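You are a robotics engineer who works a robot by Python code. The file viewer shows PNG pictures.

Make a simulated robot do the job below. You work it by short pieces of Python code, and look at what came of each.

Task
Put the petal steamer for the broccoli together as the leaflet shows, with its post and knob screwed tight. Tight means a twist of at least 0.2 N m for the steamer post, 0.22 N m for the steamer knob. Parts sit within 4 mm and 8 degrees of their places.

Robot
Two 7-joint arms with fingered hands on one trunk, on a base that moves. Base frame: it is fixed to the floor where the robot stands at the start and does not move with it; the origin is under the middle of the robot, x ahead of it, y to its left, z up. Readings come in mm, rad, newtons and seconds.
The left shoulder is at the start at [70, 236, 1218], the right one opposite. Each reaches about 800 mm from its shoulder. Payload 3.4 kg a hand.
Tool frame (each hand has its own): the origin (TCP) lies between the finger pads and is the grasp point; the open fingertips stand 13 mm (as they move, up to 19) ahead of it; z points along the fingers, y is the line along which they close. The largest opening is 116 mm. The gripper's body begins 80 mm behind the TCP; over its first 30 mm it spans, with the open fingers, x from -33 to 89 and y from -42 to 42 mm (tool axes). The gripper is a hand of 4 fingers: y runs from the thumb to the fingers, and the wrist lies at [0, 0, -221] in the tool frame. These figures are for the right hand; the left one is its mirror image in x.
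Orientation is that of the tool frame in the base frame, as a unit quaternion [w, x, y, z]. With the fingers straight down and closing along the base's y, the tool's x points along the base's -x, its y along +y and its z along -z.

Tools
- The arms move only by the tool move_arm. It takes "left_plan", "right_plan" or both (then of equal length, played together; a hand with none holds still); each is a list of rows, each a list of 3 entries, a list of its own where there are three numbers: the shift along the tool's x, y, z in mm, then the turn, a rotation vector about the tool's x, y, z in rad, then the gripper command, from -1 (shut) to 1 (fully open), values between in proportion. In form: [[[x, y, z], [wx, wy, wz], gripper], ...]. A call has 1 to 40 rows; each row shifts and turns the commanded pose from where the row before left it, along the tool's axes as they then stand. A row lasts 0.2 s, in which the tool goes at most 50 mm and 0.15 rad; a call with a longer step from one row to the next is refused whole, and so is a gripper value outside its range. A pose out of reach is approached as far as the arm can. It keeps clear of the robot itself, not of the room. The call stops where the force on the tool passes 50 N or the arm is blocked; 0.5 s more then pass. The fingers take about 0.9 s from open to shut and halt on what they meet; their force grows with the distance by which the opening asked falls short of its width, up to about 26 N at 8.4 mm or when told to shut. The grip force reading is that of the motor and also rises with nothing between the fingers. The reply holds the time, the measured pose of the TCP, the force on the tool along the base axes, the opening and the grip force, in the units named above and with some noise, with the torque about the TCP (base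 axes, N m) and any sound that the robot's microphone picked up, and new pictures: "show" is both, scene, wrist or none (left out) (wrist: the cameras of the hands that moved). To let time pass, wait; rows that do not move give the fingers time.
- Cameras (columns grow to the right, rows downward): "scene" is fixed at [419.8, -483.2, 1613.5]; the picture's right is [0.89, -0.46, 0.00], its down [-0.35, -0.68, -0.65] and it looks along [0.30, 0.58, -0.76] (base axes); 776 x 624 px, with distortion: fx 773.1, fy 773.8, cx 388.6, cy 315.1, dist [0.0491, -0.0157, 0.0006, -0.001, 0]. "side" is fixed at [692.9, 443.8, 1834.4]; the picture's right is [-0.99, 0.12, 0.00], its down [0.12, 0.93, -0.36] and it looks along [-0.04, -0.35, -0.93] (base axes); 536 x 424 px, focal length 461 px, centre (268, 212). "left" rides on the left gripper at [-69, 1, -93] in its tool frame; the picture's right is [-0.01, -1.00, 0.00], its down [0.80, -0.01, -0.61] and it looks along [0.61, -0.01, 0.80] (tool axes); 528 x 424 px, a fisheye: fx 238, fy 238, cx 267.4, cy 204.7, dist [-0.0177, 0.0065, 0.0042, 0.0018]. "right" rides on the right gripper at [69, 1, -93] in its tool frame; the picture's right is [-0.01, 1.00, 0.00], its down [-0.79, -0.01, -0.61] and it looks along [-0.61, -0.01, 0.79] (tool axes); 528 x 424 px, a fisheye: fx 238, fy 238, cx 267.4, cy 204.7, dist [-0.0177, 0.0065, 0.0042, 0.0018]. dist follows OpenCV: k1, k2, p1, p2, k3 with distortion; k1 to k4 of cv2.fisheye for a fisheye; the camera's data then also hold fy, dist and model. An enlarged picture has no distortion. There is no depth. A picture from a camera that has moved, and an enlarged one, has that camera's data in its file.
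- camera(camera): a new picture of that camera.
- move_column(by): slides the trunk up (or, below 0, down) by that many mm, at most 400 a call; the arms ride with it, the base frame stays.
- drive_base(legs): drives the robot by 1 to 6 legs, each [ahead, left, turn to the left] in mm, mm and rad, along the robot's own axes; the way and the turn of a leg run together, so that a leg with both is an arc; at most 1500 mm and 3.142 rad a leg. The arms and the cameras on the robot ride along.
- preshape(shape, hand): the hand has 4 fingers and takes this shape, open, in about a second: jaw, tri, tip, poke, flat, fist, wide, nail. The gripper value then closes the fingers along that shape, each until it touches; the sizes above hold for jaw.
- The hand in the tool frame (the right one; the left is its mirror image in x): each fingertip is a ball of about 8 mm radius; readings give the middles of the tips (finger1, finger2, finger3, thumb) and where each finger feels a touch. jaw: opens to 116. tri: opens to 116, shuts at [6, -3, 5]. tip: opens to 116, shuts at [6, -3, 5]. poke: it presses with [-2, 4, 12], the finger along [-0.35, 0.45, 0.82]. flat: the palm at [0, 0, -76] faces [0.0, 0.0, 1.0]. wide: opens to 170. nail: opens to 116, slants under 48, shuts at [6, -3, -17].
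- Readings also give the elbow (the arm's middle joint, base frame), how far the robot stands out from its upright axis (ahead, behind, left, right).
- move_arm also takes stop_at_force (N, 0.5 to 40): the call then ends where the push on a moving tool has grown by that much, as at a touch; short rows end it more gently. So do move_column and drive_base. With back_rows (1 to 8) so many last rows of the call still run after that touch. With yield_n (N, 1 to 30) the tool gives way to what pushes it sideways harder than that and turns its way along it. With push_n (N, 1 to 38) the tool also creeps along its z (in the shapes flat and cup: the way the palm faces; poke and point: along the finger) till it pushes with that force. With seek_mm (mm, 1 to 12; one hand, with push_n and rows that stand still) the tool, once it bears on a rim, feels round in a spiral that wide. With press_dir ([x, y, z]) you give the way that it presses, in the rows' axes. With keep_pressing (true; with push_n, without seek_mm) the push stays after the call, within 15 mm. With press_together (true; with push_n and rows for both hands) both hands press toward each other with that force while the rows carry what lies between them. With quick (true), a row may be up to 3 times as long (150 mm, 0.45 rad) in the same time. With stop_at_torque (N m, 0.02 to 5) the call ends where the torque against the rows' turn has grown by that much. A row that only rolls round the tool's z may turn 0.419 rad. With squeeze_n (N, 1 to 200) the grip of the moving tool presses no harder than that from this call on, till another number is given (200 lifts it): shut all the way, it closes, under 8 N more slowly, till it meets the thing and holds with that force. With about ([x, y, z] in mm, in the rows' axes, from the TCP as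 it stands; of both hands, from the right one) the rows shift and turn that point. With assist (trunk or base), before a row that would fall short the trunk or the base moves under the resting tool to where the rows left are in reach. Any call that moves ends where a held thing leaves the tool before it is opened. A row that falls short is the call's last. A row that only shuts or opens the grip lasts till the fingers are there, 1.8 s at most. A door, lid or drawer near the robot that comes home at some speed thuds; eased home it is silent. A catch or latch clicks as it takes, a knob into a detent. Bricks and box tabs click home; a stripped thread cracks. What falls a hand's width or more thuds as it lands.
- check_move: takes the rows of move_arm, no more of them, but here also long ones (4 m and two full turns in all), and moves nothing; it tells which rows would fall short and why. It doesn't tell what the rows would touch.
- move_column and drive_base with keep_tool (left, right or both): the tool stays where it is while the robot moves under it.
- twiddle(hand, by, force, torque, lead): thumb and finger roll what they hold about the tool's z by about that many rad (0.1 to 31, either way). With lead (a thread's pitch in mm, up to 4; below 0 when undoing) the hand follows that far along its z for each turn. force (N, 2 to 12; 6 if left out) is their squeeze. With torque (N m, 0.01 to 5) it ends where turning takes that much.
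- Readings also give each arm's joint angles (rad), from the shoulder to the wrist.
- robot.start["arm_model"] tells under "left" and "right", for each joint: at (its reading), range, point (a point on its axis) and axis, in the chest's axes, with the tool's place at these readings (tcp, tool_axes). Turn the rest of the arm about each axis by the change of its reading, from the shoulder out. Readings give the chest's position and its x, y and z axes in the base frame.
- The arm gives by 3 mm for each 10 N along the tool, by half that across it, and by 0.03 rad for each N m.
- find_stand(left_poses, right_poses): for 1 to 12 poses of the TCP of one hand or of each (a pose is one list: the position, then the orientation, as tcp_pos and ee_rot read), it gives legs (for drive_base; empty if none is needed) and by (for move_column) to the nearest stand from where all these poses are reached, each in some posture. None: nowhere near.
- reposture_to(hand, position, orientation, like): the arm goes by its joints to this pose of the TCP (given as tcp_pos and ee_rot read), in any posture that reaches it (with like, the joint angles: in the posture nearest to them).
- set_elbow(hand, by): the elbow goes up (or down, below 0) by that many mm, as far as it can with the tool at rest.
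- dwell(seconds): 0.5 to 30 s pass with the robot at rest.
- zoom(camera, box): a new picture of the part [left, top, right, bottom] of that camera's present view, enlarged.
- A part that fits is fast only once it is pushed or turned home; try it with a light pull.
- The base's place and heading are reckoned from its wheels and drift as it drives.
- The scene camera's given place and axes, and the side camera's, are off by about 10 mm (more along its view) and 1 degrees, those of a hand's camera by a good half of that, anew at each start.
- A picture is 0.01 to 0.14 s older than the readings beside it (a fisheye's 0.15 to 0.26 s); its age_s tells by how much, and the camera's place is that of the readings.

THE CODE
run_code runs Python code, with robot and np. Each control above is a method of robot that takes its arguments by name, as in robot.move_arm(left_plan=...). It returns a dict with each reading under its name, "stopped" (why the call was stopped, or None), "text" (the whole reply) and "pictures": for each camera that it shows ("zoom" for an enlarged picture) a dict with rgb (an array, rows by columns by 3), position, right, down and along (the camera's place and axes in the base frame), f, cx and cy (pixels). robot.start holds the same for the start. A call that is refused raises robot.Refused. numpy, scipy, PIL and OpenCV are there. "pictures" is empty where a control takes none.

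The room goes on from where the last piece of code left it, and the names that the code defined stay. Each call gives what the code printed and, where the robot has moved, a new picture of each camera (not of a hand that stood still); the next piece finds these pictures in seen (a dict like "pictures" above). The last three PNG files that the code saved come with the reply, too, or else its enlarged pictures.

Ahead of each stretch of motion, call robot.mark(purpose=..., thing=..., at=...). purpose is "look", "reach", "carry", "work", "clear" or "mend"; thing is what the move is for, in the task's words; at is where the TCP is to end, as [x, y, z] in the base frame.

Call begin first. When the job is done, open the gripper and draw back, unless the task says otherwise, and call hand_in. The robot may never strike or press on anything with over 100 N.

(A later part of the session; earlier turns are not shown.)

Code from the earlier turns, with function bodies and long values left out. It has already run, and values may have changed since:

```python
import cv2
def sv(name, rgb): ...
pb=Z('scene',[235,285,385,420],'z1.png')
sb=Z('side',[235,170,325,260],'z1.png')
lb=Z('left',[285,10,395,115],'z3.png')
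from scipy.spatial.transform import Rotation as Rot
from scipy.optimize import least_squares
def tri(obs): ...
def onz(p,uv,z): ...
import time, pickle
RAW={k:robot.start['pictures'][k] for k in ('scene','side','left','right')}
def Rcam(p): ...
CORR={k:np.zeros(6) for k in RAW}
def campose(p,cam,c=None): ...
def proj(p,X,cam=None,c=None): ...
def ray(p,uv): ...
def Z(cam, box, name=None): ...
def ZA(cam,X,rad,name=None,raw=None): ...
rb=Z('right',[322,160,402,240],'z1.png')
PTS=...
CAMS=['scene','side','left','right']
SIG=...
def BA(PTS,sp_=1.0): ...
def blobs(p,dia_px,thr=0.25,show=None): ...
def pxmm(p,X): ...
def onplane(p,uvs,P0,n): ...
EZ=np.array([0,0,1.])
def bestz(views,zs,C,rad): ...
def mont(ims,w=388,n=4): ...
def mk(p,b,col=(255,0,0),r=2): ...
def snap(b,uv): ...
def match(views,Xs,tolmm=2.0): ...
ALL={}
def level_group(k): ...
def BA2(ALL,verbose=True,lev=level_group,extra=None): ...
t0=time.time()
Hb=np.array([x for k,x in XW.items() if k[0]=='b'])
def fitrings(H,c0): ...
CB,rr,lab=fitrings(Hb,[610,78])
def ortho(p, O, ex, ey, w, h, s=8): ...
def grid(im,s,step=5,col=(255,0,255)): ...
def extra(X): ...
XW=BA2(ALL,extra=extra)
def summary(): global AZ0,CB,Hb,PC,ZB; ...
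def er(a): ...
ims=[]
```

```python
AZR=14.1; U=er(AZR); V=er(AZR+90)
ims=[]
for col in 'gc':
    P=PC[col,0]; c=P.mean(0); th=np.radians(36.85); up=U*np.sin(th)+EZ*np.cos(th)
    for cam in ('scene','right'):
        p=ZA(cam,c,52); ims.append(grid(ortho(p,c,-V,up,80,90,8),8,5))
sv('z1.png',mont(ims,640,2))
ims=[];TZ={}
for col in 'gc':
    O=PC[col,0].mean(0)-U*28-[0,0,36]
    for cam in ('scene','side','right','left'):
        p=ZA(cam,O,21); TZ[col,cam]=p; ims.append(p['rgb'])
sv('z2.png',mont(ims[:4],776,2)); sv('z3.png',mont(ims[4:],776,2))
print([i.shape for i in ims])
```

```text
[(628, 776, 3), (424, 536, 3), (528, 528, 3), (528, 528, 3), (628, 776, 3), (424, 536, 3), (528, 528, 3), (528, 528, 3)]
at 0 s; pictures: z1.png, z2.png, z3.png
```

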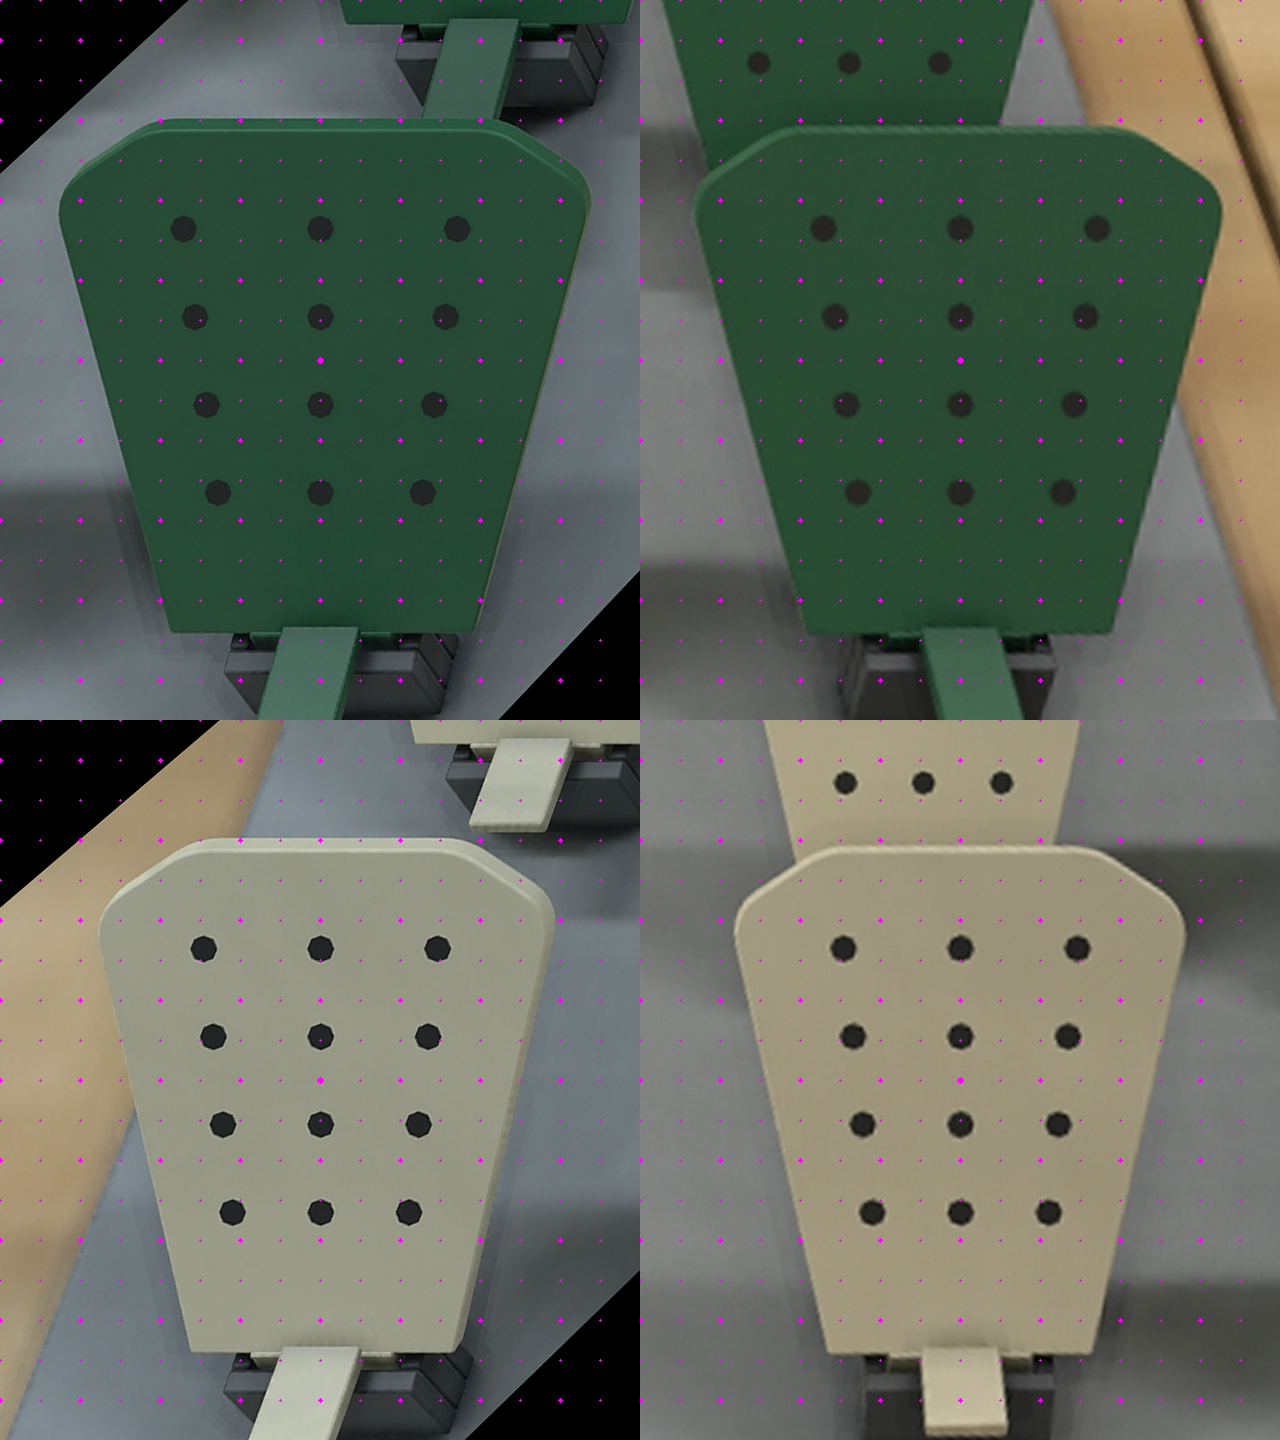

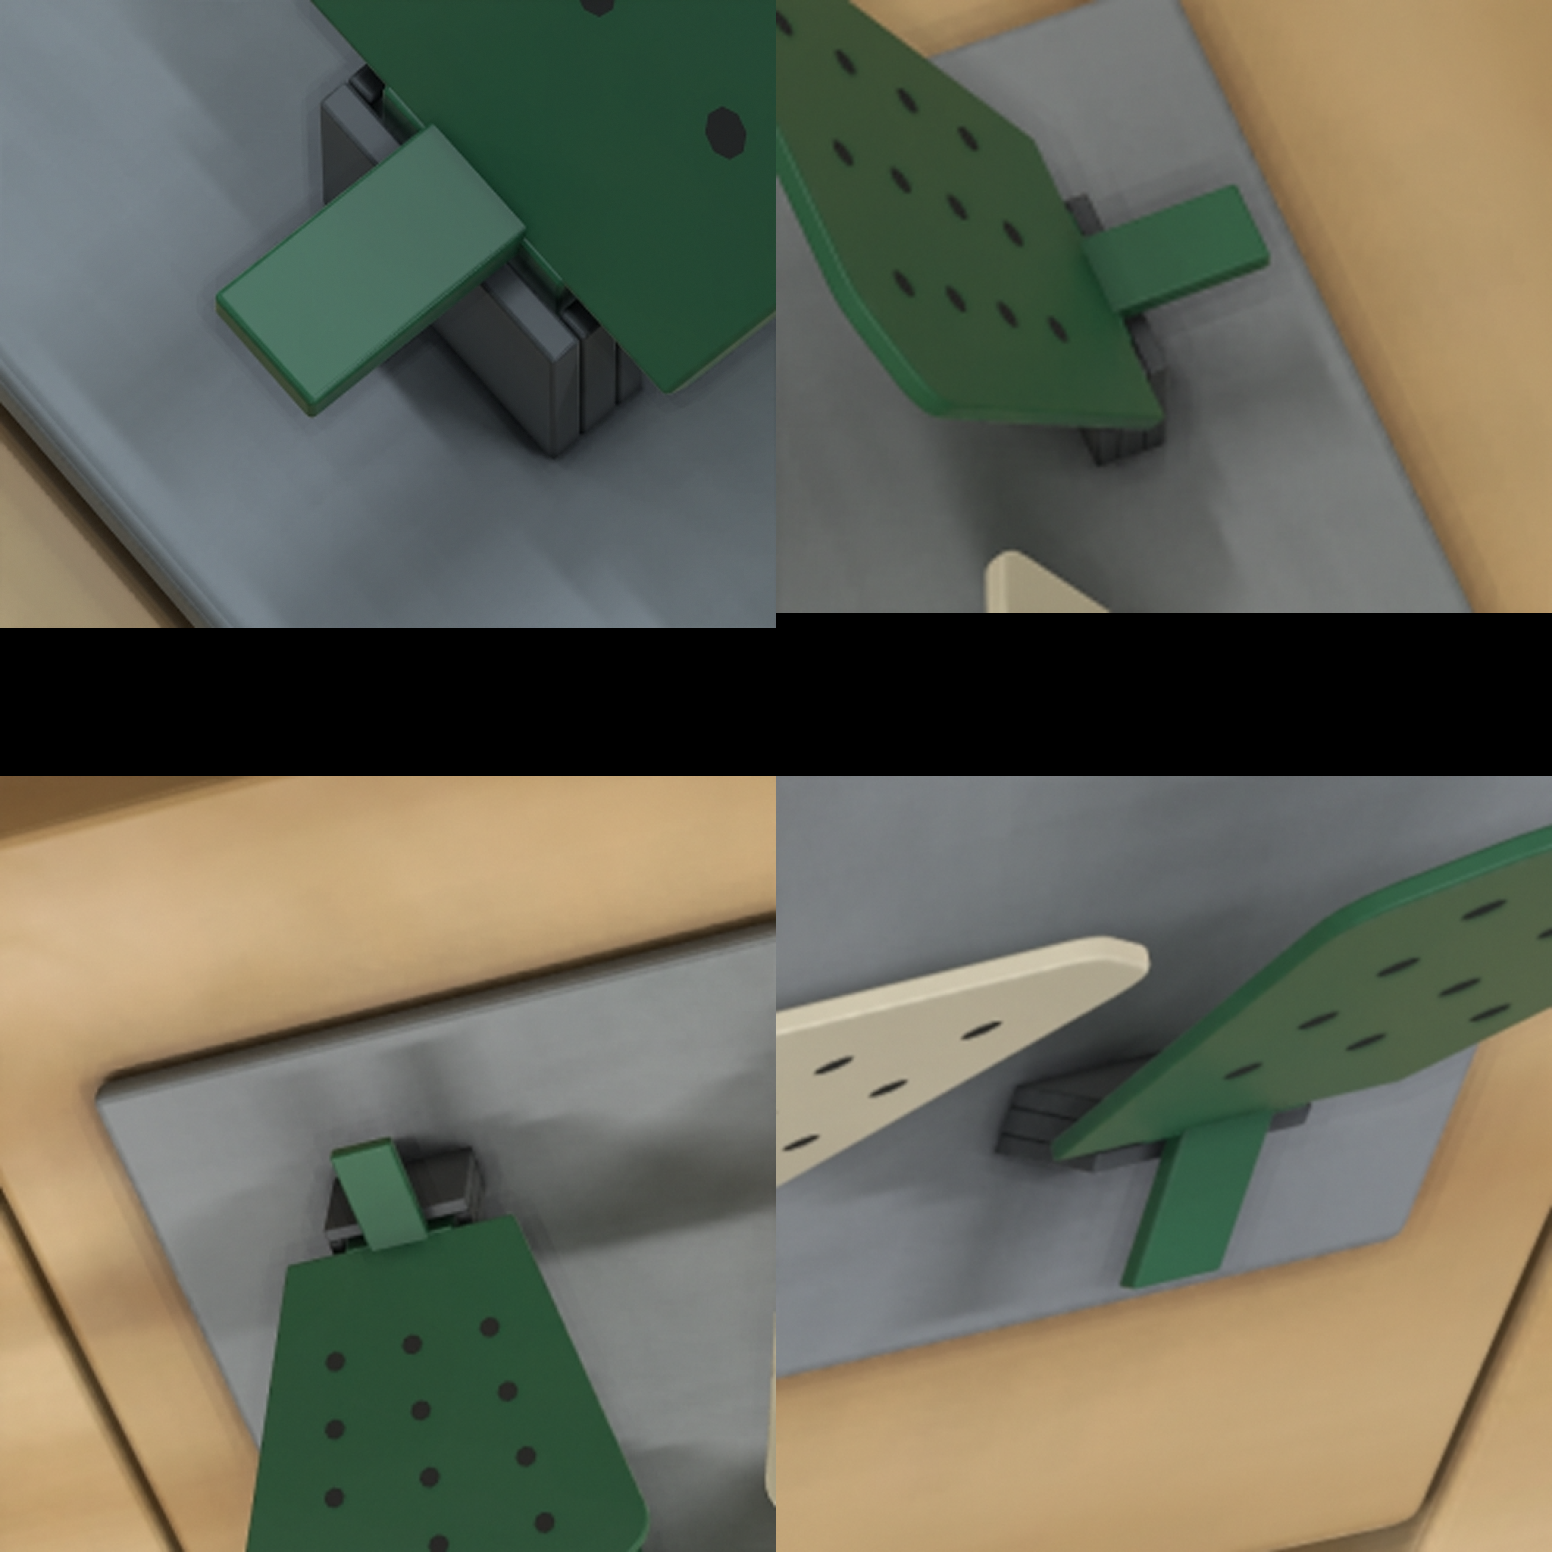

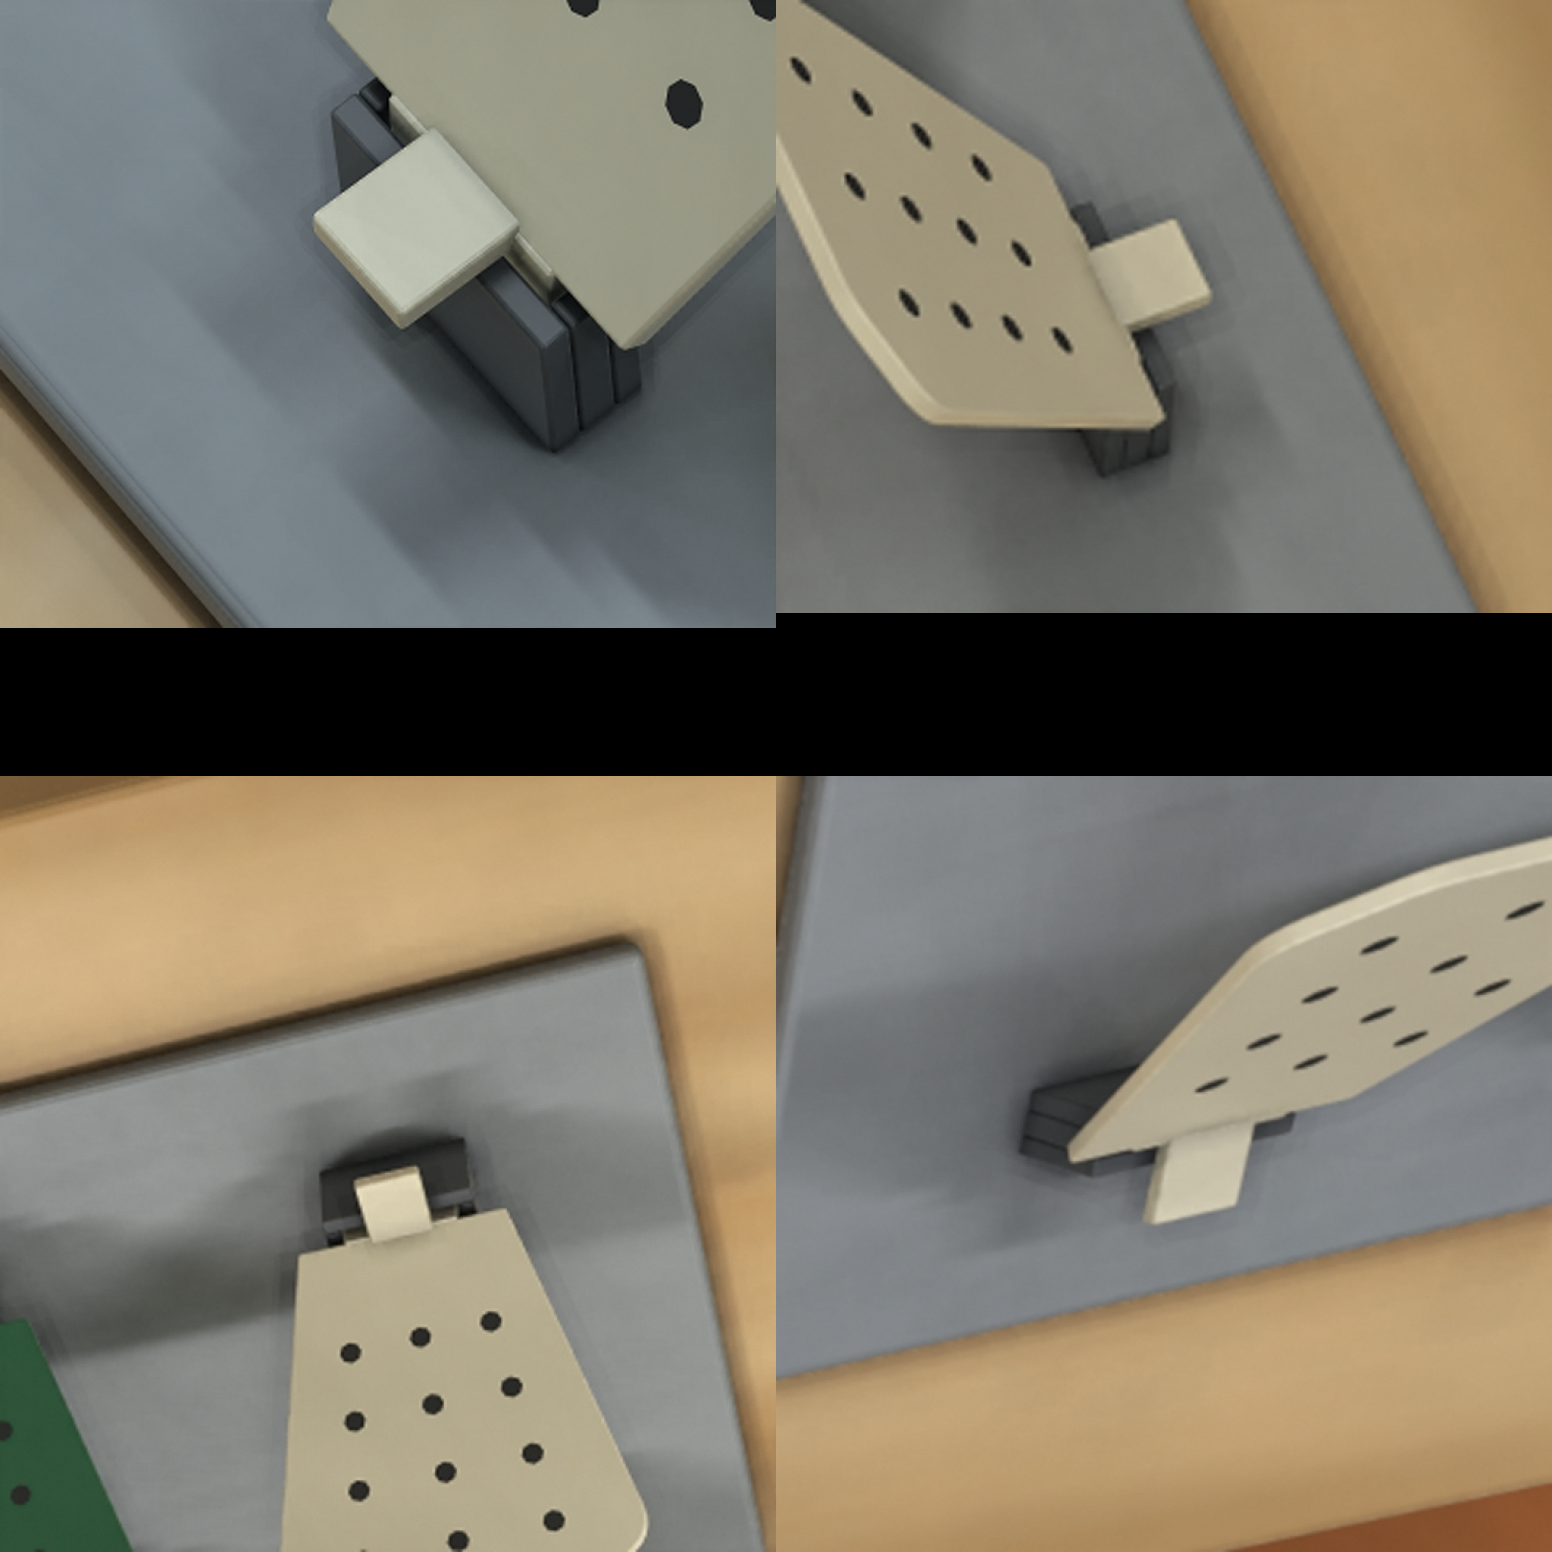

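```python
def loc(col,X): 
    c=PC[col,0].mean(0); return np.array([(X-c)@U,(X-c)@V,X[2]])
def pv(col,cam,uv,v):
    c=PC[col,0].mean(0); return loc(col,onplane(TZ[col,cam],[uv],c+V*v,V)[0])
for nm,uv,v in (('root+',(432,125),5),('root-',(525,229),-5),('tip+',(218,297),5),('tip-',(312,402),-5),('tipbot-',(312,416),-5),('hold top front-',(556,362),-11.8),('hold bot front-',(555,458),-11.8),('hold bot back-',(642,397),-11.8),('hold top front+',(322,98),11.8),('tab+',(385,90),9),('tab-',(563,287),-9)):
    print('g',nm,pv('g','scene',uv,v))
for nm,uv,v in (('root+',(428,127),5),('root-',(518,222),-5),('tip+',(314,215),5),('tip-',(401,313),-5),('tipbot-',(401,328),-5),('hold top front-',(545,347),-11.8),('hold bot front-',(553,453),-11.8),('hold bot back-',(641,389),-11.8),('hold top front+',(331,110),11.8)):
    print('c',nm,pv('c','scene',uv,v))
s=536/776; s2=528/776
print(loc('g',tri([(TZ['g','scene'],(218,297)),(TZ['g','side'],((1268-776)*s,256*s)),(TZ['g','right'],(391*s2,(1143-776)*s2)),(TZ['g','left'],((1131-776)*s2,(1289-776)*s2))])[0]))
print(loc('g',tri([(TZ['g','scene'],(432,125)),(TZ['g','side'],((1122-776)*s,311*s)),(TZ['g','right'],(426*s2,(1238-776)*s2)),(TZ['g','left'],((1184-776)*s2,(1127-776)*s2))])[0]))
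print(loc('g',tri([(TZ['g','scene'],(322,98)),(TZ['g','right'],(468*s2,(1198-776)*s2)),(TZ['g','left'],((1094-776)*s2,(1170-776)*s2))])[0]))
print(loc('c',tri([(TZ['c','scene'],(331,110)),(TZ['c','right'],(472*s2,(1190-776)*s2)),(TZ['c','left'],((1091-776)*s2,(1174-776)*s2))])[0]))
print(PC['g',0].mean(0),PC['c',0].mean(0))
for col in 'gc': print(np.array([loc(col,x) for x in PC[col,0]]))
```

```text
g root+ [-19.663   5.    843.122]
g root- [-20.193  -5.    844.969]
g tip+ [-37.882   5.    843.584]
g tip- [-38.262  -5.    845.428]
g tipbot- [-38.307  -5.    843.258]
g hold top front- [-23.385 -11.8   840.855]
g hold bot front- [-23.489 -11.8   825.424]
g hold bot back- [-15.887 -11.8   823.459]
g hold top front+ [-23.411  11.8   841.245]
g tab+ [-20.325   9.    842.716]
g tab- [-20.375  -9.    843.143]
c root+ [-20.136   5.    844.248]
c root- [-20.123  -5.    845.085]
c tip+ [-30.03    5.    843.976]
c tip- [-30.247  -5.    844.822]
c tipbot- [-30.394  -5.    842.802]
c hold top front- [-23.409 -11.8   841.147]
c hold bot front- [-23.666 -11.8   825.545]
c hold bot back- [-15.924 -11.8   824.982]
c hold top front+ [-23.521  11.8   841.086]
[-38.304   4.862 844.897]
[-20.26    4.811 844.457]
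[-23.537  12.006 841.569]
[-23.419  11.886 841.418]
[ 592.858 -182.636  871.43 ] [ 573.339 -105.024  871.435]
[[  9.889  17.097 884.606]
 [  9.89   -0.002 884.622]
 [  9.899 -17.105 884.629]
 [  3.289  15.668 875.803]
 [  3.293  -0.009 875.821]
 [  3.305 -15.668 875.839]
 [ -3.309  14.223 867.045]
 [ -3.302  -0.006 867.032]
 [ -3.286 -14.231 867.018]
 [ -9.902  12.798 858.252]
 [ -9.889   0.017 858.25 ]
 [ -9.878 -12.782 858.246]]
[[  9.881  14.616 884.61 ]
 [  9.879  -0.001 884.627]
 [  9.872 -14.621 884.655]
 [  3.296  13.423 875.815]
 [  3.292   0.004 875.817]
 [  3.292 -13.417 875.851]
 [ -3.29   12.223 867.02 ]
 [ -3.293   0.001 867.033]
 [ -3.298 -12.227 867.062]
 [ -9.874  11.03  858.223]
 [ -9.874  -0.002 858.248]
 [ -9.883 -11.028 858.264]]
at 0 s; pictures: none, as the robot has not moved
```

```python
w1=Z('scene',[470,220,700,420],'z1.png')
w2=Z('right',[170,230,370,370],'z2.png')
w3=Z('side',[60,90,240,260],'z3.png')
```

```text
at 0 s; pictures: z1.png, z2.png, z3.png
```

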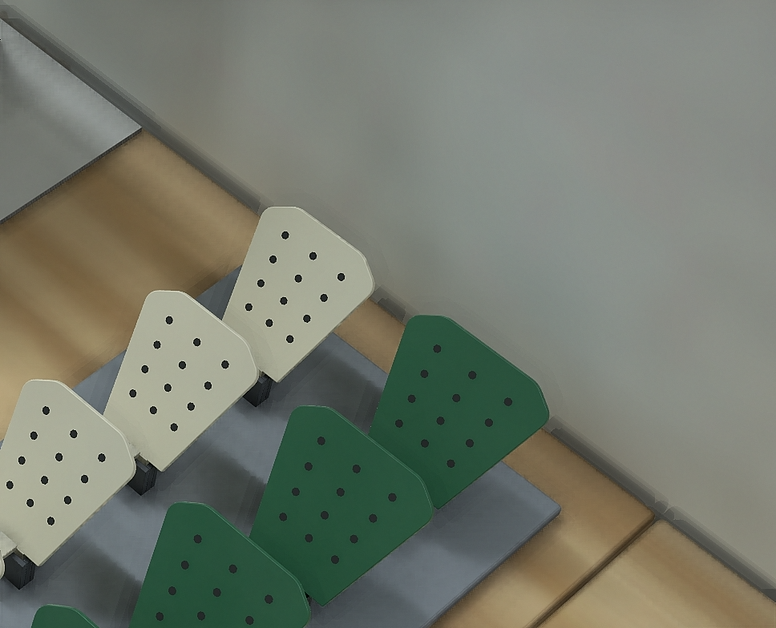

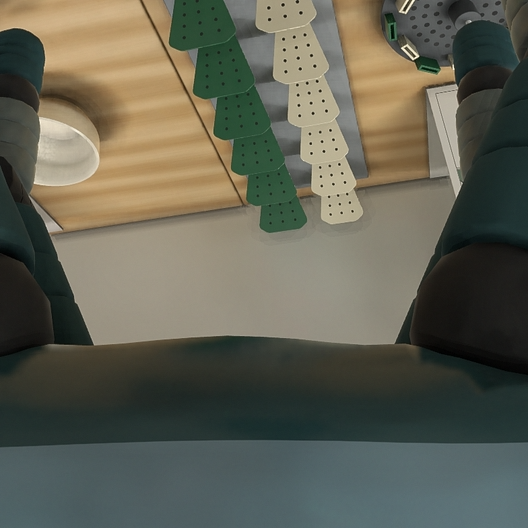

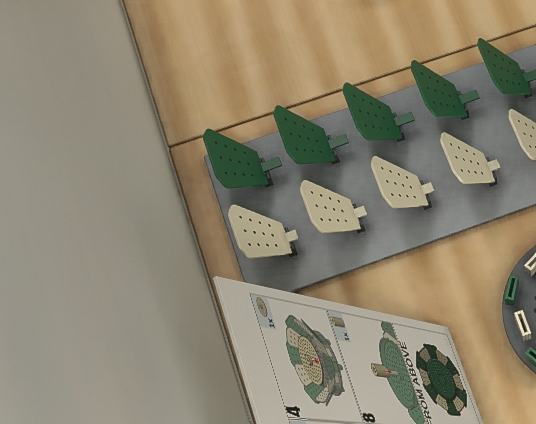

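```python
h1=Z('scene',[70,270,230,540],'z1.png')
h2=Z('right',[150,0,400,160],'z2.png')
h3=Z('left',[230,120,400,380],'z3.png')
```

```text
at 0 s; pictures: z1.png, z2.png, z3.png
```

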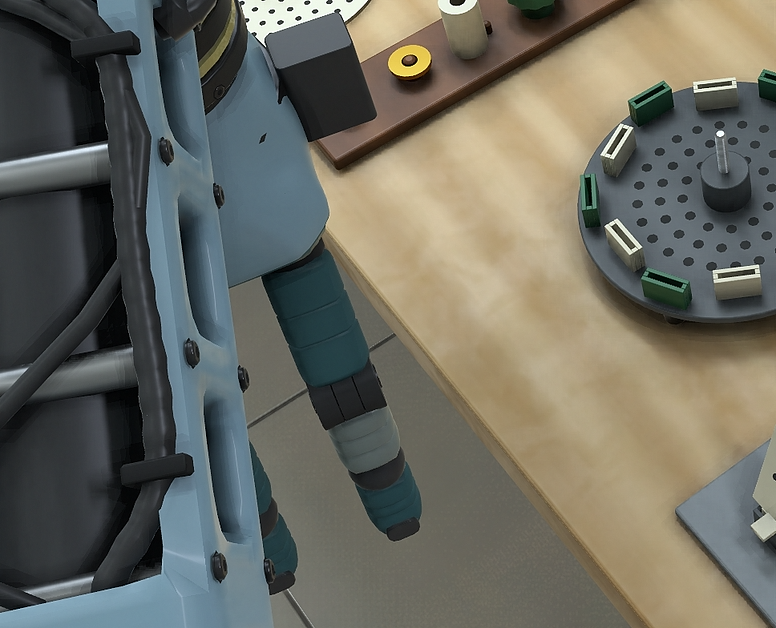

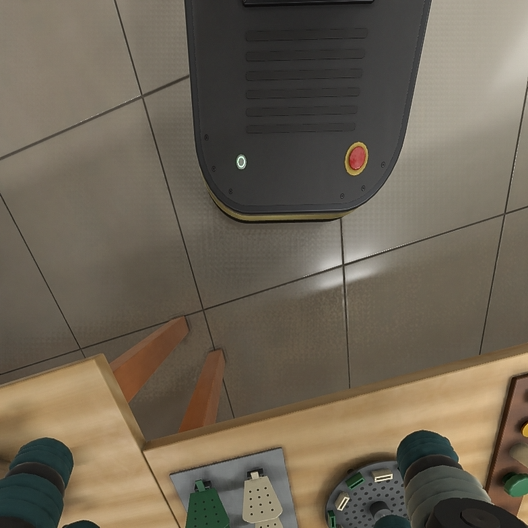

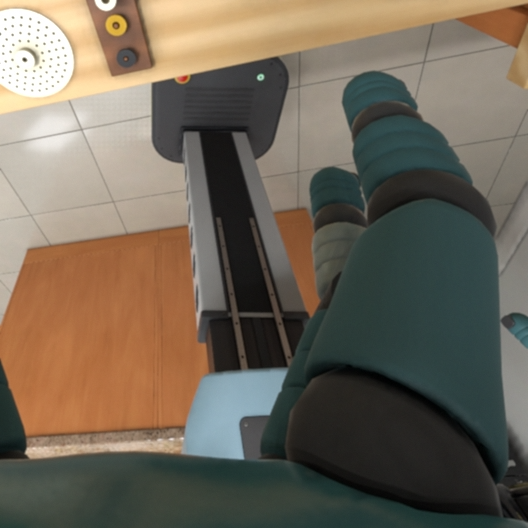

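```python
O_=np.r_[CB,0]
def uvz(X): X=np.array(X); return np.array([(X-O_)@U,(X-O_)@V,X[2]])
def W(u,v,z): return O_+u*U+v*V+z*EZ
ZT=820.
print('back corner',uvz(tri([(w1,(655,515)),(w2,(246,206)),(w3,(170,148))])[0]))
print('rack far corner',uvz(tri([(w1,(561,508)),(w3,(204,156))])[0]))
print('foot corner',uvz(onz(w1,(141,127),821)))
print('front edge',uvz(onz(h1,(400,340),ZT)),uvz(onz(h1,(640,615),ZT)),uvz(onz(h2,(143,449),ZT)),uvz(onz(h2,(103,355),ZT)))
print('legs',uvz(onz(h2,(222,350),0)),uvz(onz(h2,(186,318),0)),onz(h2,(222,350),0),onz(h2,(186,318),0))
L1=Z('scene',[230,0,510,330]);
a=tri([(L1,(655,221)),(w3,(214,277))]); b=tri([(L1,(456,621)),(w3,(449,327))]); print('leaflet top/bottom',uvz(a[0]),a[1],uvz(b[0]),b[1], uvz(onz(L1,(456,621),ZT)),uvz(onz(L1,(124,322),ZT)))
for k in PC: print(k,uvz(PC[k].mean(0)))
for n in ('post','knob','sleeve','brass','black','tray','disc'): print(n,uvz(tri(PTS[n])[0]))
print('base front',onz(h2,(290,212),250),onz(h2,(195,120),250),onz(h2,(410,120),250), onz(h2,(310,3),250))
print('column',onz(h3,(215,130),250))
w4=Z('right',[0,0,200,200],'z1.png'); w5=Z('left',[0,0,200,330],'z2.png'); w6=Z('side',[0,0,220,160],'z3.png')
```

```text
back corner [ 320.633 -317.139  820.395]
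rack far corner [ 290.628 -293.329  824.646]
foot corner [320.382 -36.936 821.   ]
front edge [-176.942   48.433  820.   ] [-170.783 -155.512  820.   ] [-174.563 -313.796  820.   ] [-297.433 -305.846  820.   ]
legs [-135.362 -249.112    0.   ] [-257.89  -336.442    0.   ] [ 539.815 -196.237    0.   ] [ 442.254 -310.786    0.   ]
leaflet top/bottom [ 279.052  -37.569 1083.739] [0.6, 0.6] [127.369 -35.734 825.189] [1.6, 1.6] [131.771 -33.33  820.   ] [136.742 386.496 820.   ]
('g', 0) [ -80.604 -248.843  871.43 ]
('g', 1) [ -12.656 -248.826  871.478]
('g', 2) [  55.35  -248.829  871.481]
('g', 3) [ 123.353 -248.856  871.401]
('g', 4) [ 191.386 -248.827  871.412]
('g', 5) [ 259.368 -248.806  871.471]
('c', 0) [ -80.627 -168.814  871.435]
('c', 1) [ -12.623 -168.862  871.434]
('c', 2) [  55.381 -168.824  871.401]
('c', 3) [ 123.376 -168.818  871.429]
('c', 4) [ 191.358 -168.802  871.449]
('c', 5) [ 259.399 -168.824  871.423]
post [ 74.06  194.88  955.192]
knob [  4.397 191.984 856.552]
sleeve [-42.921 192.388 868.106]
brass [-78.893 194.938 841.732]
black [-121.022  195.383  841.444]
tray [ 46.74  334.094 833.5  ]
disc [-95.645 321.936 833.743]
base front [216.637 -13.862 250.   ] [  80.607 -214.097  250.   ] [ 85.793 215.884 250.   ] [-48.143   0.259 250.   ]
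column [-60.093  -3.957 250.   ]
at 0 s; pictures: z1.png, z2.png, z3.png
```

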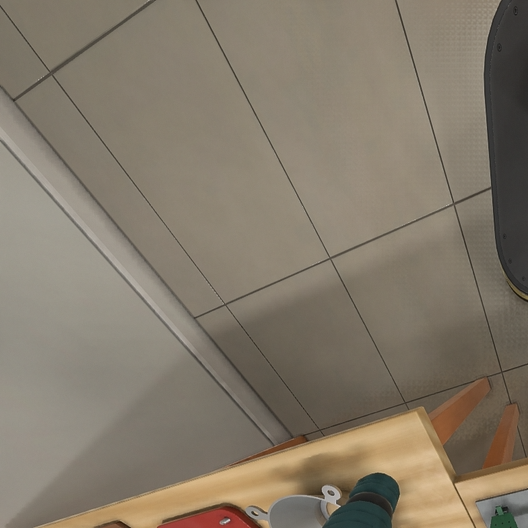

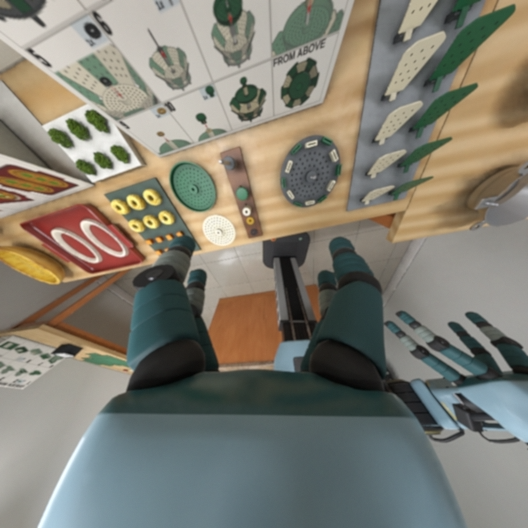

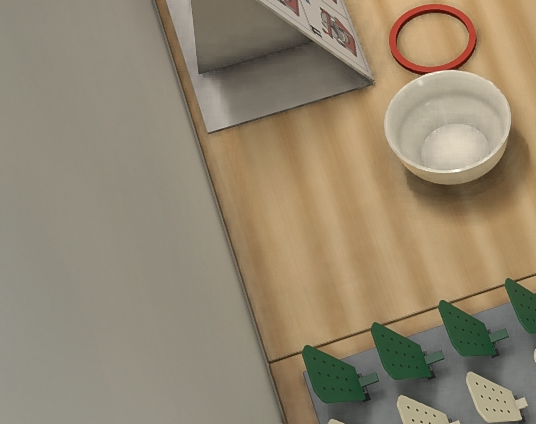

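```python
AM=robot.start['arm_model']
def _rot(a,t):
    K=np.array([[0,-a[2],a[1]],[a[2],0,-a[0]],[-a[1],a[0],0]]); return np.eye(3)+np.sin(t)*K+(1-np.cos(t))*K@K
ARM={}
for h in ('left','right'):
    m=AM[h]; ax=np.array(m['axis'],float); ax/=np.linalg.norm(ax,axis=1)[:,None]
    ARM[h]=dict(at=np.array(m['at']),lo=np.array(m['range'])[:,0],hi=np.array(m['range'])[:,1],pt=np.array(m['point'],float),ax=ax,tcp=np.array(m['tcp'],float),R=np.array(m['tool_axes'],float).T)
def fk(h,q):
    a=ARM[h]; R=np.eye(3); t=np.zeros(3); P=[];A=[]
    for i in range(7):
        P.append(R@a['pt'][i]+t); A.append(R@a['ax'][i])
        Ri=_rot(a['ax'][i],q[i]-a['at'][i]); t=t+R@(a['pt'][i]-Ri@a['pt'][i]); R=R@Ri
    return R@a['tcp']+t,R@a['R'],np.array(P),np.array(A)
def ik(h,p,R,q0,mg=0.06,it=40,center=0.0):
    a=ARM[h]; q=np.clip(np.array(q0,float),a['lo']+mg,a['hi']-mg); mid=(a['lo']+a['hi'])/2; hw=(a['hi']-a['lo'])/2
    for k in range(it):
        x,Rx,P,A=fk(h,q); e=np.r_[(p-x)/250,Rot.from_matrix(R@Rx.T).as_rotvec()]
        if np.linalg.norm(e)<1e-3 and (center==0 or k>it-10): break
        J=np.vstack([np.cross(A,x-P).T/250,A.T]); free=np.ones(7,bool)
        g=-center*((q-mid)/hw)**5/hw if k<it-10 else np.zeros(7)
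        for _ in range(4):
            Jf=J*free; Ji=Jf.T@np.linalg.inv(Jf@Jf.T+2e-3*np.eye(6)); dq=Ji@e+(np.eye(7)-Ji@Jf)@(g*free)
            bad=free&(((q<=a['lo']+mg+1e-9)&(dq<0))|((q>=a['hi']-mg-1e-9)&(dq>0)))
            if not bad.any(): break
            free&=~bad
        dq*=min(1,0.5/max(1e-9,np.abs(dq).max())); q=np.clip(q+dq,a['lo']+mg,a['hi']-mg)
    x,Rx,P,A=fk(h,q); e=np.r_[(p-x)/250,Rot.from_matrix(R@Rx.T).as_rotvec()]
    return q,np.linalg.norm(e)
for h in ARM:
    x,R,P,A=fk(h,ARM[h]['at']); print(h,np.linalg.norm(P[3]-P[1]),np.linalg.norm(P[5]-P[3]),np.linalg.norm(x-P[5]))
    for q4 in (0.035,0.3,1,2.5):
        q=ARM[h]['at'].copy(); q[3]=q4; P=fk(h,q)[2]; print(q4,np.linalg.norm(P[5]-P[1]))
    x,R,P,A=fk(h,np.zeros(7)); print(x,R,P,A,sep='\n')
```

```text
left 274.99756362557105 304.87157952160777 221.40273259379615
0.035 577.9259786363178
0.3 579.1318029324347
1 534.1084776699687
2.5 238.17042950418045
[  68.518  236.026 -798.108]
[[ 0.     1.     0.003]
 [ 1.    -0.    -0.   ]
 [-0.     0.003 -1.   ]]
[[  66.1    169.1      0.3  ]
 [  66.1    236.       0.3  ]
 [  66.384  236.04   -81.827]
 [  95.693  235.995 -273.107]
 [  67.246  235.976 -370.307]
 [  67.908  235.951 -576.706]
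 [  68.062  235.953 -631.707]]
[[ 0.    -1.     0.   ]
 [ 1.     0.     0.003]
 [-0.003  0.     1.   ]
 [-0.    -1.     0.   ]
 [-0.003  0.     1.   ]
 [-0.    -1.     0.   ]
 [-0.003  0.     1.   ]]
right 275.0817696613137 304.8716779236799 221.40327459186327
0.035 578.0176399468984
0.3 579.2112342302312
1 534.1487813557852
2.5 238.11069334696657
[  68.576 -236.113 -798.201]
[[ 0.     1.     0.003]
 [ 1.    -0.     0.   ]
 [ 0.     0.003 -1.   ]]
[[  66.1   -169.2      0.3  ]
 [  66.1   -236.1      0.3  ]
 [  66.37  -236.041  -81.818]
 [  95.598 -235.998 -273.191]
 [  67.295 -236.068 -370.335]
 [  67.942 -236.128 -576.799]
 [  68.125 -236.124 -631.8  ]]
[[ 0.    -1.     0.   ]
 [-1.     0.    -0.003]
 [ 0.003  0.    -1.   ]
 [-0.    -1.    -0.   ]
 [ 0.003  0.    -1.   ]
 [ 0.    -1.    -0.   ]
 [ 0.003  0.    -1.   ]]
at 0 s; pictures: none, as the robot has not moved
```

```python
def ET(a): return er(a+AZR)   # azimuth relative to the table's depth direction
def mkR(y,z): y=y/np.linalg.norm(y); z=z/np.linalg.norm(z); return np.c_[np.cross(y,z),y,z]
def pinchR(a,th=35,phi=0,thumb_out=True):
    e=ET(a); t=np.cross(EZ,e); th=np.radians(th); ph=np.radians(phi)
    s=np.sin(th)*e+np.cos(th)*EZ; n=-np.cos(th)*e+np.sin(th)*EZ
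    return mkR(n if thumb_out else -n,-(np.cos(ph)*s+np.sin(ph)*t))
def edgeR(a,psi=30,hand='right',cam_in=True):
    e=ET(a); t=np.cross(EZ,e); ps_=np.radians(psi); z=np.sin(ps_)*e-np.cos(ps_)*EZ
    R=mkR(t,z); sx=1 if hand=='right' else -1
    if ((sx*R[:,0])@e<0)!=cam_in: R=mkR(-t,z)
    return R
def vertR(yaw): return mkR(ET(yaw+90),-EZ)
rng=np.random.default_rng(0)
def chestT(st):
    u,v,hd,z=st; R=Rot.from_euler('z',hd+AZR,degrees=True).as_matrix(); return R,W(u,v,z)
def boxd(P,lo=np.array([-130,-170,-260]),hi=np.array([120,170,120])):
    return np.linalg.norm(np.maximum(0,np.maximum(lo-P,P-hi)),axis=-1)
def feas(h,p,R,st,tries=4,mg=0.08):
    Rc,tc=chestT(st); pl=Rc.T@(p-tc); Rl=Rc.T@R; a=ARM[h]
    w=pl-221.4*Rl[:,2]
    if np.linalg.norm(w-a['pt'][1])>572 or boxd(w)<70: return None
    for k in range(tries):
        q0=np.array([0.8,0.6,-0.6,1.3,rng.uniform(-2.5,2.5),rng.choice([-1.3,1.3]),rng.uniform(-2,2)])
        q,e=ik(h,pl,Rl,q0,mg,it=30)
        if e<3e-3:
            P=fk(h,q)[2]
            if boxd(P[3])>50 and boxd((P[3]+P[5])/2)>50 and P[3][2]+tc[2]>1000: return q
    return None
POSES={}
for i in (0,5): POSES['R edgepick g%d'%i]=('right',W(-84+68*i,-249,867),edgeR(0))
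POSES['R edgepick c5']=('right',W(-84+340,-169,867),edgeR(0))
for i,ph in ((0,0),(2,0),(3,-30)): 
    for to in (True,False): POSES['R pinchpick c%d %d'%(i,to)]=('right',W(-70+68*i,-169,886),pinchR(0,37,ph,to))
for a in (28,88,148,-152,-92,-32): POSES['R edgeplace %d'%a]=('right',W(0,0,883)+88*ET(a),edgeR(a))
for a,ph in ((-2,-30),(-62,0),(-122,0),(178,0),(118,0),(58,0)):
    for to in (True,False): POSES['R pinchplace %d %d'%(a,to)]=('right',W(0,0,903)+94*ET(a),pinchR(a,35,ph,to))
for a in (58,118):
    for to in (True,False): POSES['L pinchplace %d %d'%(a,to)]=('left',W(0,0,903)+94*ET(a),pinchR(a,35,0,to))
print(uvz([0,0,0]))
STS=[(u,v,hd,z) for u,v,hd in ((-450,0,0),(-380,0,0),(-380,60,-14),(-320,20,0),(-320,60,-14),(-380,100,0)) for z in (1218,1320,1420)]
t0=time.time()
print(STS)
for n,(h,p,R) in POSES.items():
    print('%-24s'%n,' '.join(''.join('X' if feas(h,p,R,st,6) is not None else '.' for st in STS[3*j:3*j+3]) for j in range(len(STS)//3)))
print(time.time()-t0)
```

```text
[-611.107   72.72     0.   ]
[(-450, 0, 0, 1218), (-450, 0, 0, 1320), (-450, 0, 0, 1420), (-380, 0, 0, 1218), (-380, 0, 0, 1320), (-380, 0, 0, 1420), (-380, 60, -14, 1218), (-380, 60, -14, 1320), (-380, 60, -14, 1420), (-320, 20, 0, 1218), (-320, 20, 0, 1320), (-320, 20, 0, 1420), (-320, 60, -14, 1218), (-320, 60, -14, 1320), (-320, 60, -14, 1420), (-380, 100, 0, 1218), (-380, 100, 0, 1320), (-380, 100, 0, 1420)]
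R edgepick g0            .XX .XX .XX .XX .XX .XX
R edgepick g5            X.. XX. X.. XXX XX. XX.
R edgepick c5            X.. XX. X.. XXX XX. XX.
R pinchpick c0 1         XX. XXX XXX XXX XXX XXX
R pinchpick c0 0         XX. XXX XXX XXX XXX XXX
R pinchpick c2 1         ... X.. ... XX. X.. X..
R pinchpick c2 0         ... X.. ... XX. X.. X..
R pinchpick c3 1         ... ... ... X.. ... ...
R pinchpick c3 0         ... ... ... X.. ... ...
R edgeplace 28           XXX XXX XXX XXX XXX XXX
R edgeplace 88           XXX XXX XXX XXX XXX XXX
R edgeplace 148          XX. XXX XXX XXX .XX XXX
R edgeplace -152         XX. XXX XXX XX. XXX XXX
R edgeplace -92          XX. XXX XXX XXX XXX XXX
R edgeplace -32          XXX XXX XXX XXX XXX XXX
R pinchplace -2 1        ... X.. ... XX. X.. X..
R pinchplace -2 0        ... X.. ... XX. X.. X..
R pinchplace -62 1       XX. XXX XX. XXX XXX XXX
R pinchplace -62 0       XX. XXX XX. XXX XXX XXX
R pinchplace -122 1      XXX .XX XXX .XX .XX .XX
R pinchplace -122 0      XXX .XX XXX .XX .XX .XX
R pinchplace 178 1       X.X ... ... ... ... ..X
R pinchplace 178 0       XXX ..X ... ... ... ..X
R pinchplace 118 1       ... ... ... ... ... X..
R pinchplace 118 0       ... ... ... ... ... XXX
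R pinchplace 58 1        ... ... ... ... ... X..
R pinchplace 58 0        ... ... ... ... ... X..
L pinchplace 58 1        XX. XXX XXX XXX XXX XXX
L pinchplace 58 0        XX. XXX XXX XXX XXX XXX
L pinchplace 118 1       XXX .XX .XX .XX ..X XXX
L pinchplace 118 0       XXX .XX .XX .XX ..X XXX
4.0781660079956055
at 0 s; pictures: none, as the robot has not moved
```

```python
def R2q(R): q=Rot.from_matrix(R).as_quat(); return [float(q[3]),float(q[0]),float(q[1]),float(q[2])]
def q2R(q): return Rot.from_quat([q[1],q[2],q[3],q[0]]).as_matrix()
CH0=np.array(robot.start['chest position'],float)
def fs(h,p,R,st):
    Rc,tc=chestT(st); pl=Rc.T@(p-tc)+CH0; Rl=Rc.T@R
    r=robot.find_stand(**{h+'_poses':[list(map(float,pl))+R2q(Rl)]})
    return r
t0=time.time(); r=fs(*POSES['R pinchplace 178 1'],(-380,20,0,1218)); print(r,time.time()-t0)
r=fs(*POSES['R edgeplace 28'],(-380,20,0,1218)); print(r,time.time()-t0)
```

```text
{'stopped': None, 'text': 'legs: []\nby: 100.0', 'legs': [], 'by': 100.0, 'pictures': {}} 0.469571590423584
{'stopped': None, 'text': 'legs: []\nby: 0.0', 'legs': [], 'by': 0.0, 'pictures': {}} 0.6415836811065674
at 0 s; pictures: scene, side
```

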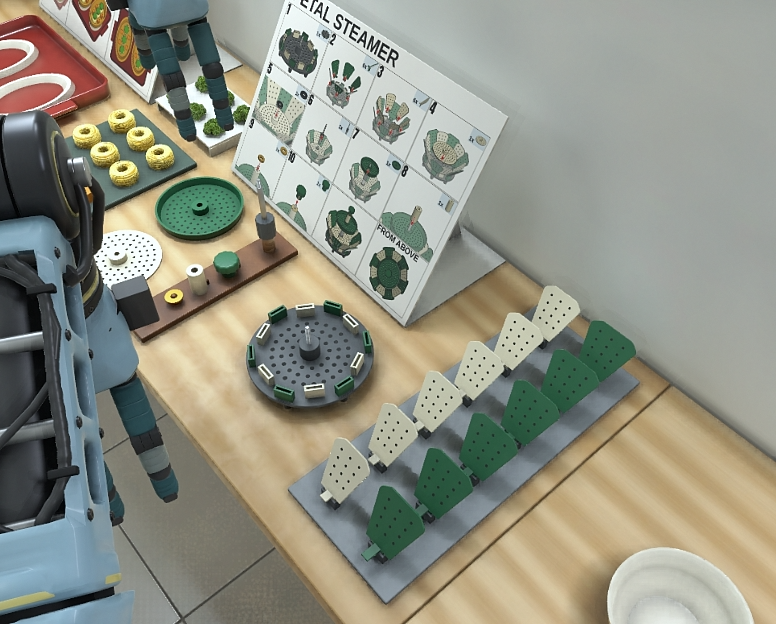

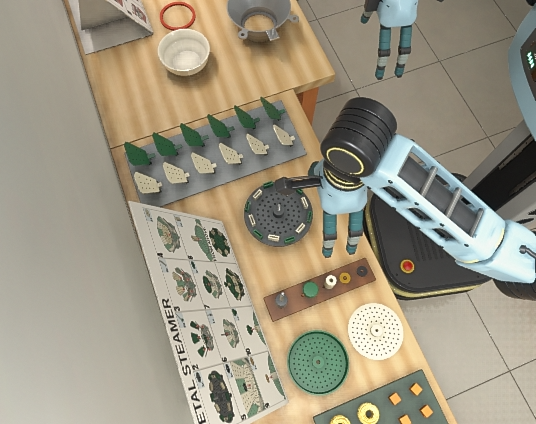

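```python
for st in ((-380,20,0,1260),(-340,20,0,1260),(-360,20,12,1260),(-340,20,12,1260)):
    print(st)
    for n in ('R edgepick g0','R edgepick c5','R pinchpick c2 1','R pinchpick c3 1','R edgeplace 148','R edgeplace -152','R pinchplace -2 1','R pinchplace -122 1','R pinchplace 178 1','L pinchplace 118 1','L pinchplace 58 1'):
        r=fs(*POSES[n],st); print('   ',n,r.get('legs'),r.get('by'))
```

```text
(-380, 20, 0, 1260)
    R edgepick g0 [] 0.0
    R edgepick c5 [[75.0, 0.0, 0.0]] 0.0
    R pinchpick c2 1 [[75.0, 0.0, 0.0]] -100.0
    R pinchpick c3 1 [[150.0, 0.0, 0.0]] -100.0
    R edgeplace 148 [] 0.0
    R edgeplace -152 [] 0.0
    R pinchplace -2 1 [[75.0, 0.0, 0.0]] -100.0
    R pinchplace -122 1 [] 0.0
    R pinchplace 178 1 [] 0.0
    L pinchplace 118 1 [] 0.0
    L pinchplace 58 1 [] -100.0
(-340, 20, 0, 1260)
    R edgepick g0 [] 100.0
    R edgepick c5 [] 0.0
    R pinchpick c2 1 [[75.0, 0.0, 0.0]] 0.0
    R pinchpick c3 1 [[150.0, 0.0, 0.0]] 0.0
    R edgeplace 148 [] 0.0
    R edgeplace -152 [] 0.0
    R pinchplace -2 1 [[75.0, 0.0, 0.0]] 0.0
    R pinchplace -122 1 [] 0.0
    R pinchplace 178 1 [] 100.0
    L pinchplace 118 1 [] 0.0
    L pinchplace 58 1 [] 0.0
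(-360, 20, 12, 1260)
    R edgepick g0 [] 100.0
    R edgepick c5 [] 0.0
    R pinchpick c2 1 [] -100.0
    R pinchpick c3 1 [[75.0, -75.0, 0.0]] 0.0
    R edgeplace 148 [] 0.0
    R edgeplace -152 [] 0.0
    R pinchplace -2 1 [] -100.0
    R pinchplace -122 1 [] 100.0
    R pinchplace 178 1 [] 100.0
    L pinchplace 118 1 [] 0.0
    L pinchplace 58 1 [[75.0, 0.0, 0.0]] 0.0
(-340, 20, 12, 1260)
    R edgepick g0 [] 100.0
    R edgepick c5 [] 0.0
    R pinchpick c2 1 [] -100.0
    R pinchpick c3 1 [[75.0, -75.0, 0.0]] 0.0
    R edgeplace 148 [] 0.0
    R edgeplace -152 [] 0.0
    R pinchplace -2 1 [] -100.0
    R pinchplace -122 1 [] 100.0
    R pinchplace 178 1 [] 100.0
    L pinchplace 118 1 [] 0.0
    L pinchplace 58 1 [] -100.0
at 0 s; pictures: scene, side
```

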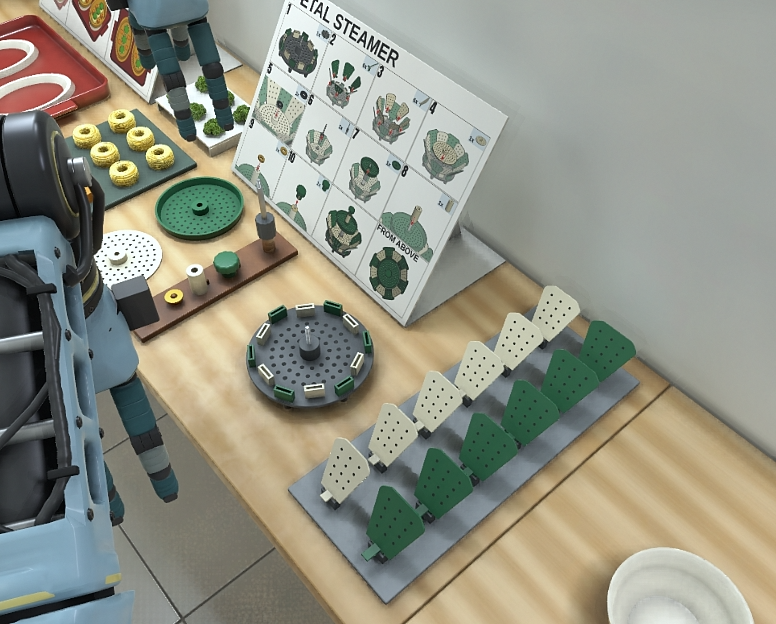

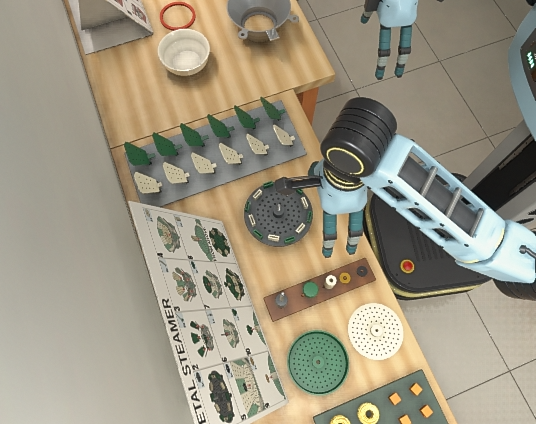

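```python
ST=robot.start
pR=np.array(ST['right_tcp_pos']); RR=q2R(ST['right_ee_rot']); pL=np.array(ST['left_tcp_pos']); RL=q2R(ST['left_ee_rot'])
ims=[]
p=ZA('left',pR+[0,0,45],110,'z2.png')
for x in (19,-19):
    ims.append(grid(ortho(p,pR+RR@[x,0,-50],RR[:,1],-RR[:,2],180,160,4),4,10))
p=ZA('right',pL+[0,0,45],110,'z3.png')
for x in (19,-19):
    ims.append(grid(ortho(RAW['right'],pR+RR@[x,0,-50],RR[:,1],-RR[:,2],180,160,4),4,10))
sv('z1.png',mont(ims,720,2))
```

```text
at 0 s; pictures: z2.png, z3.png, z1.png
```

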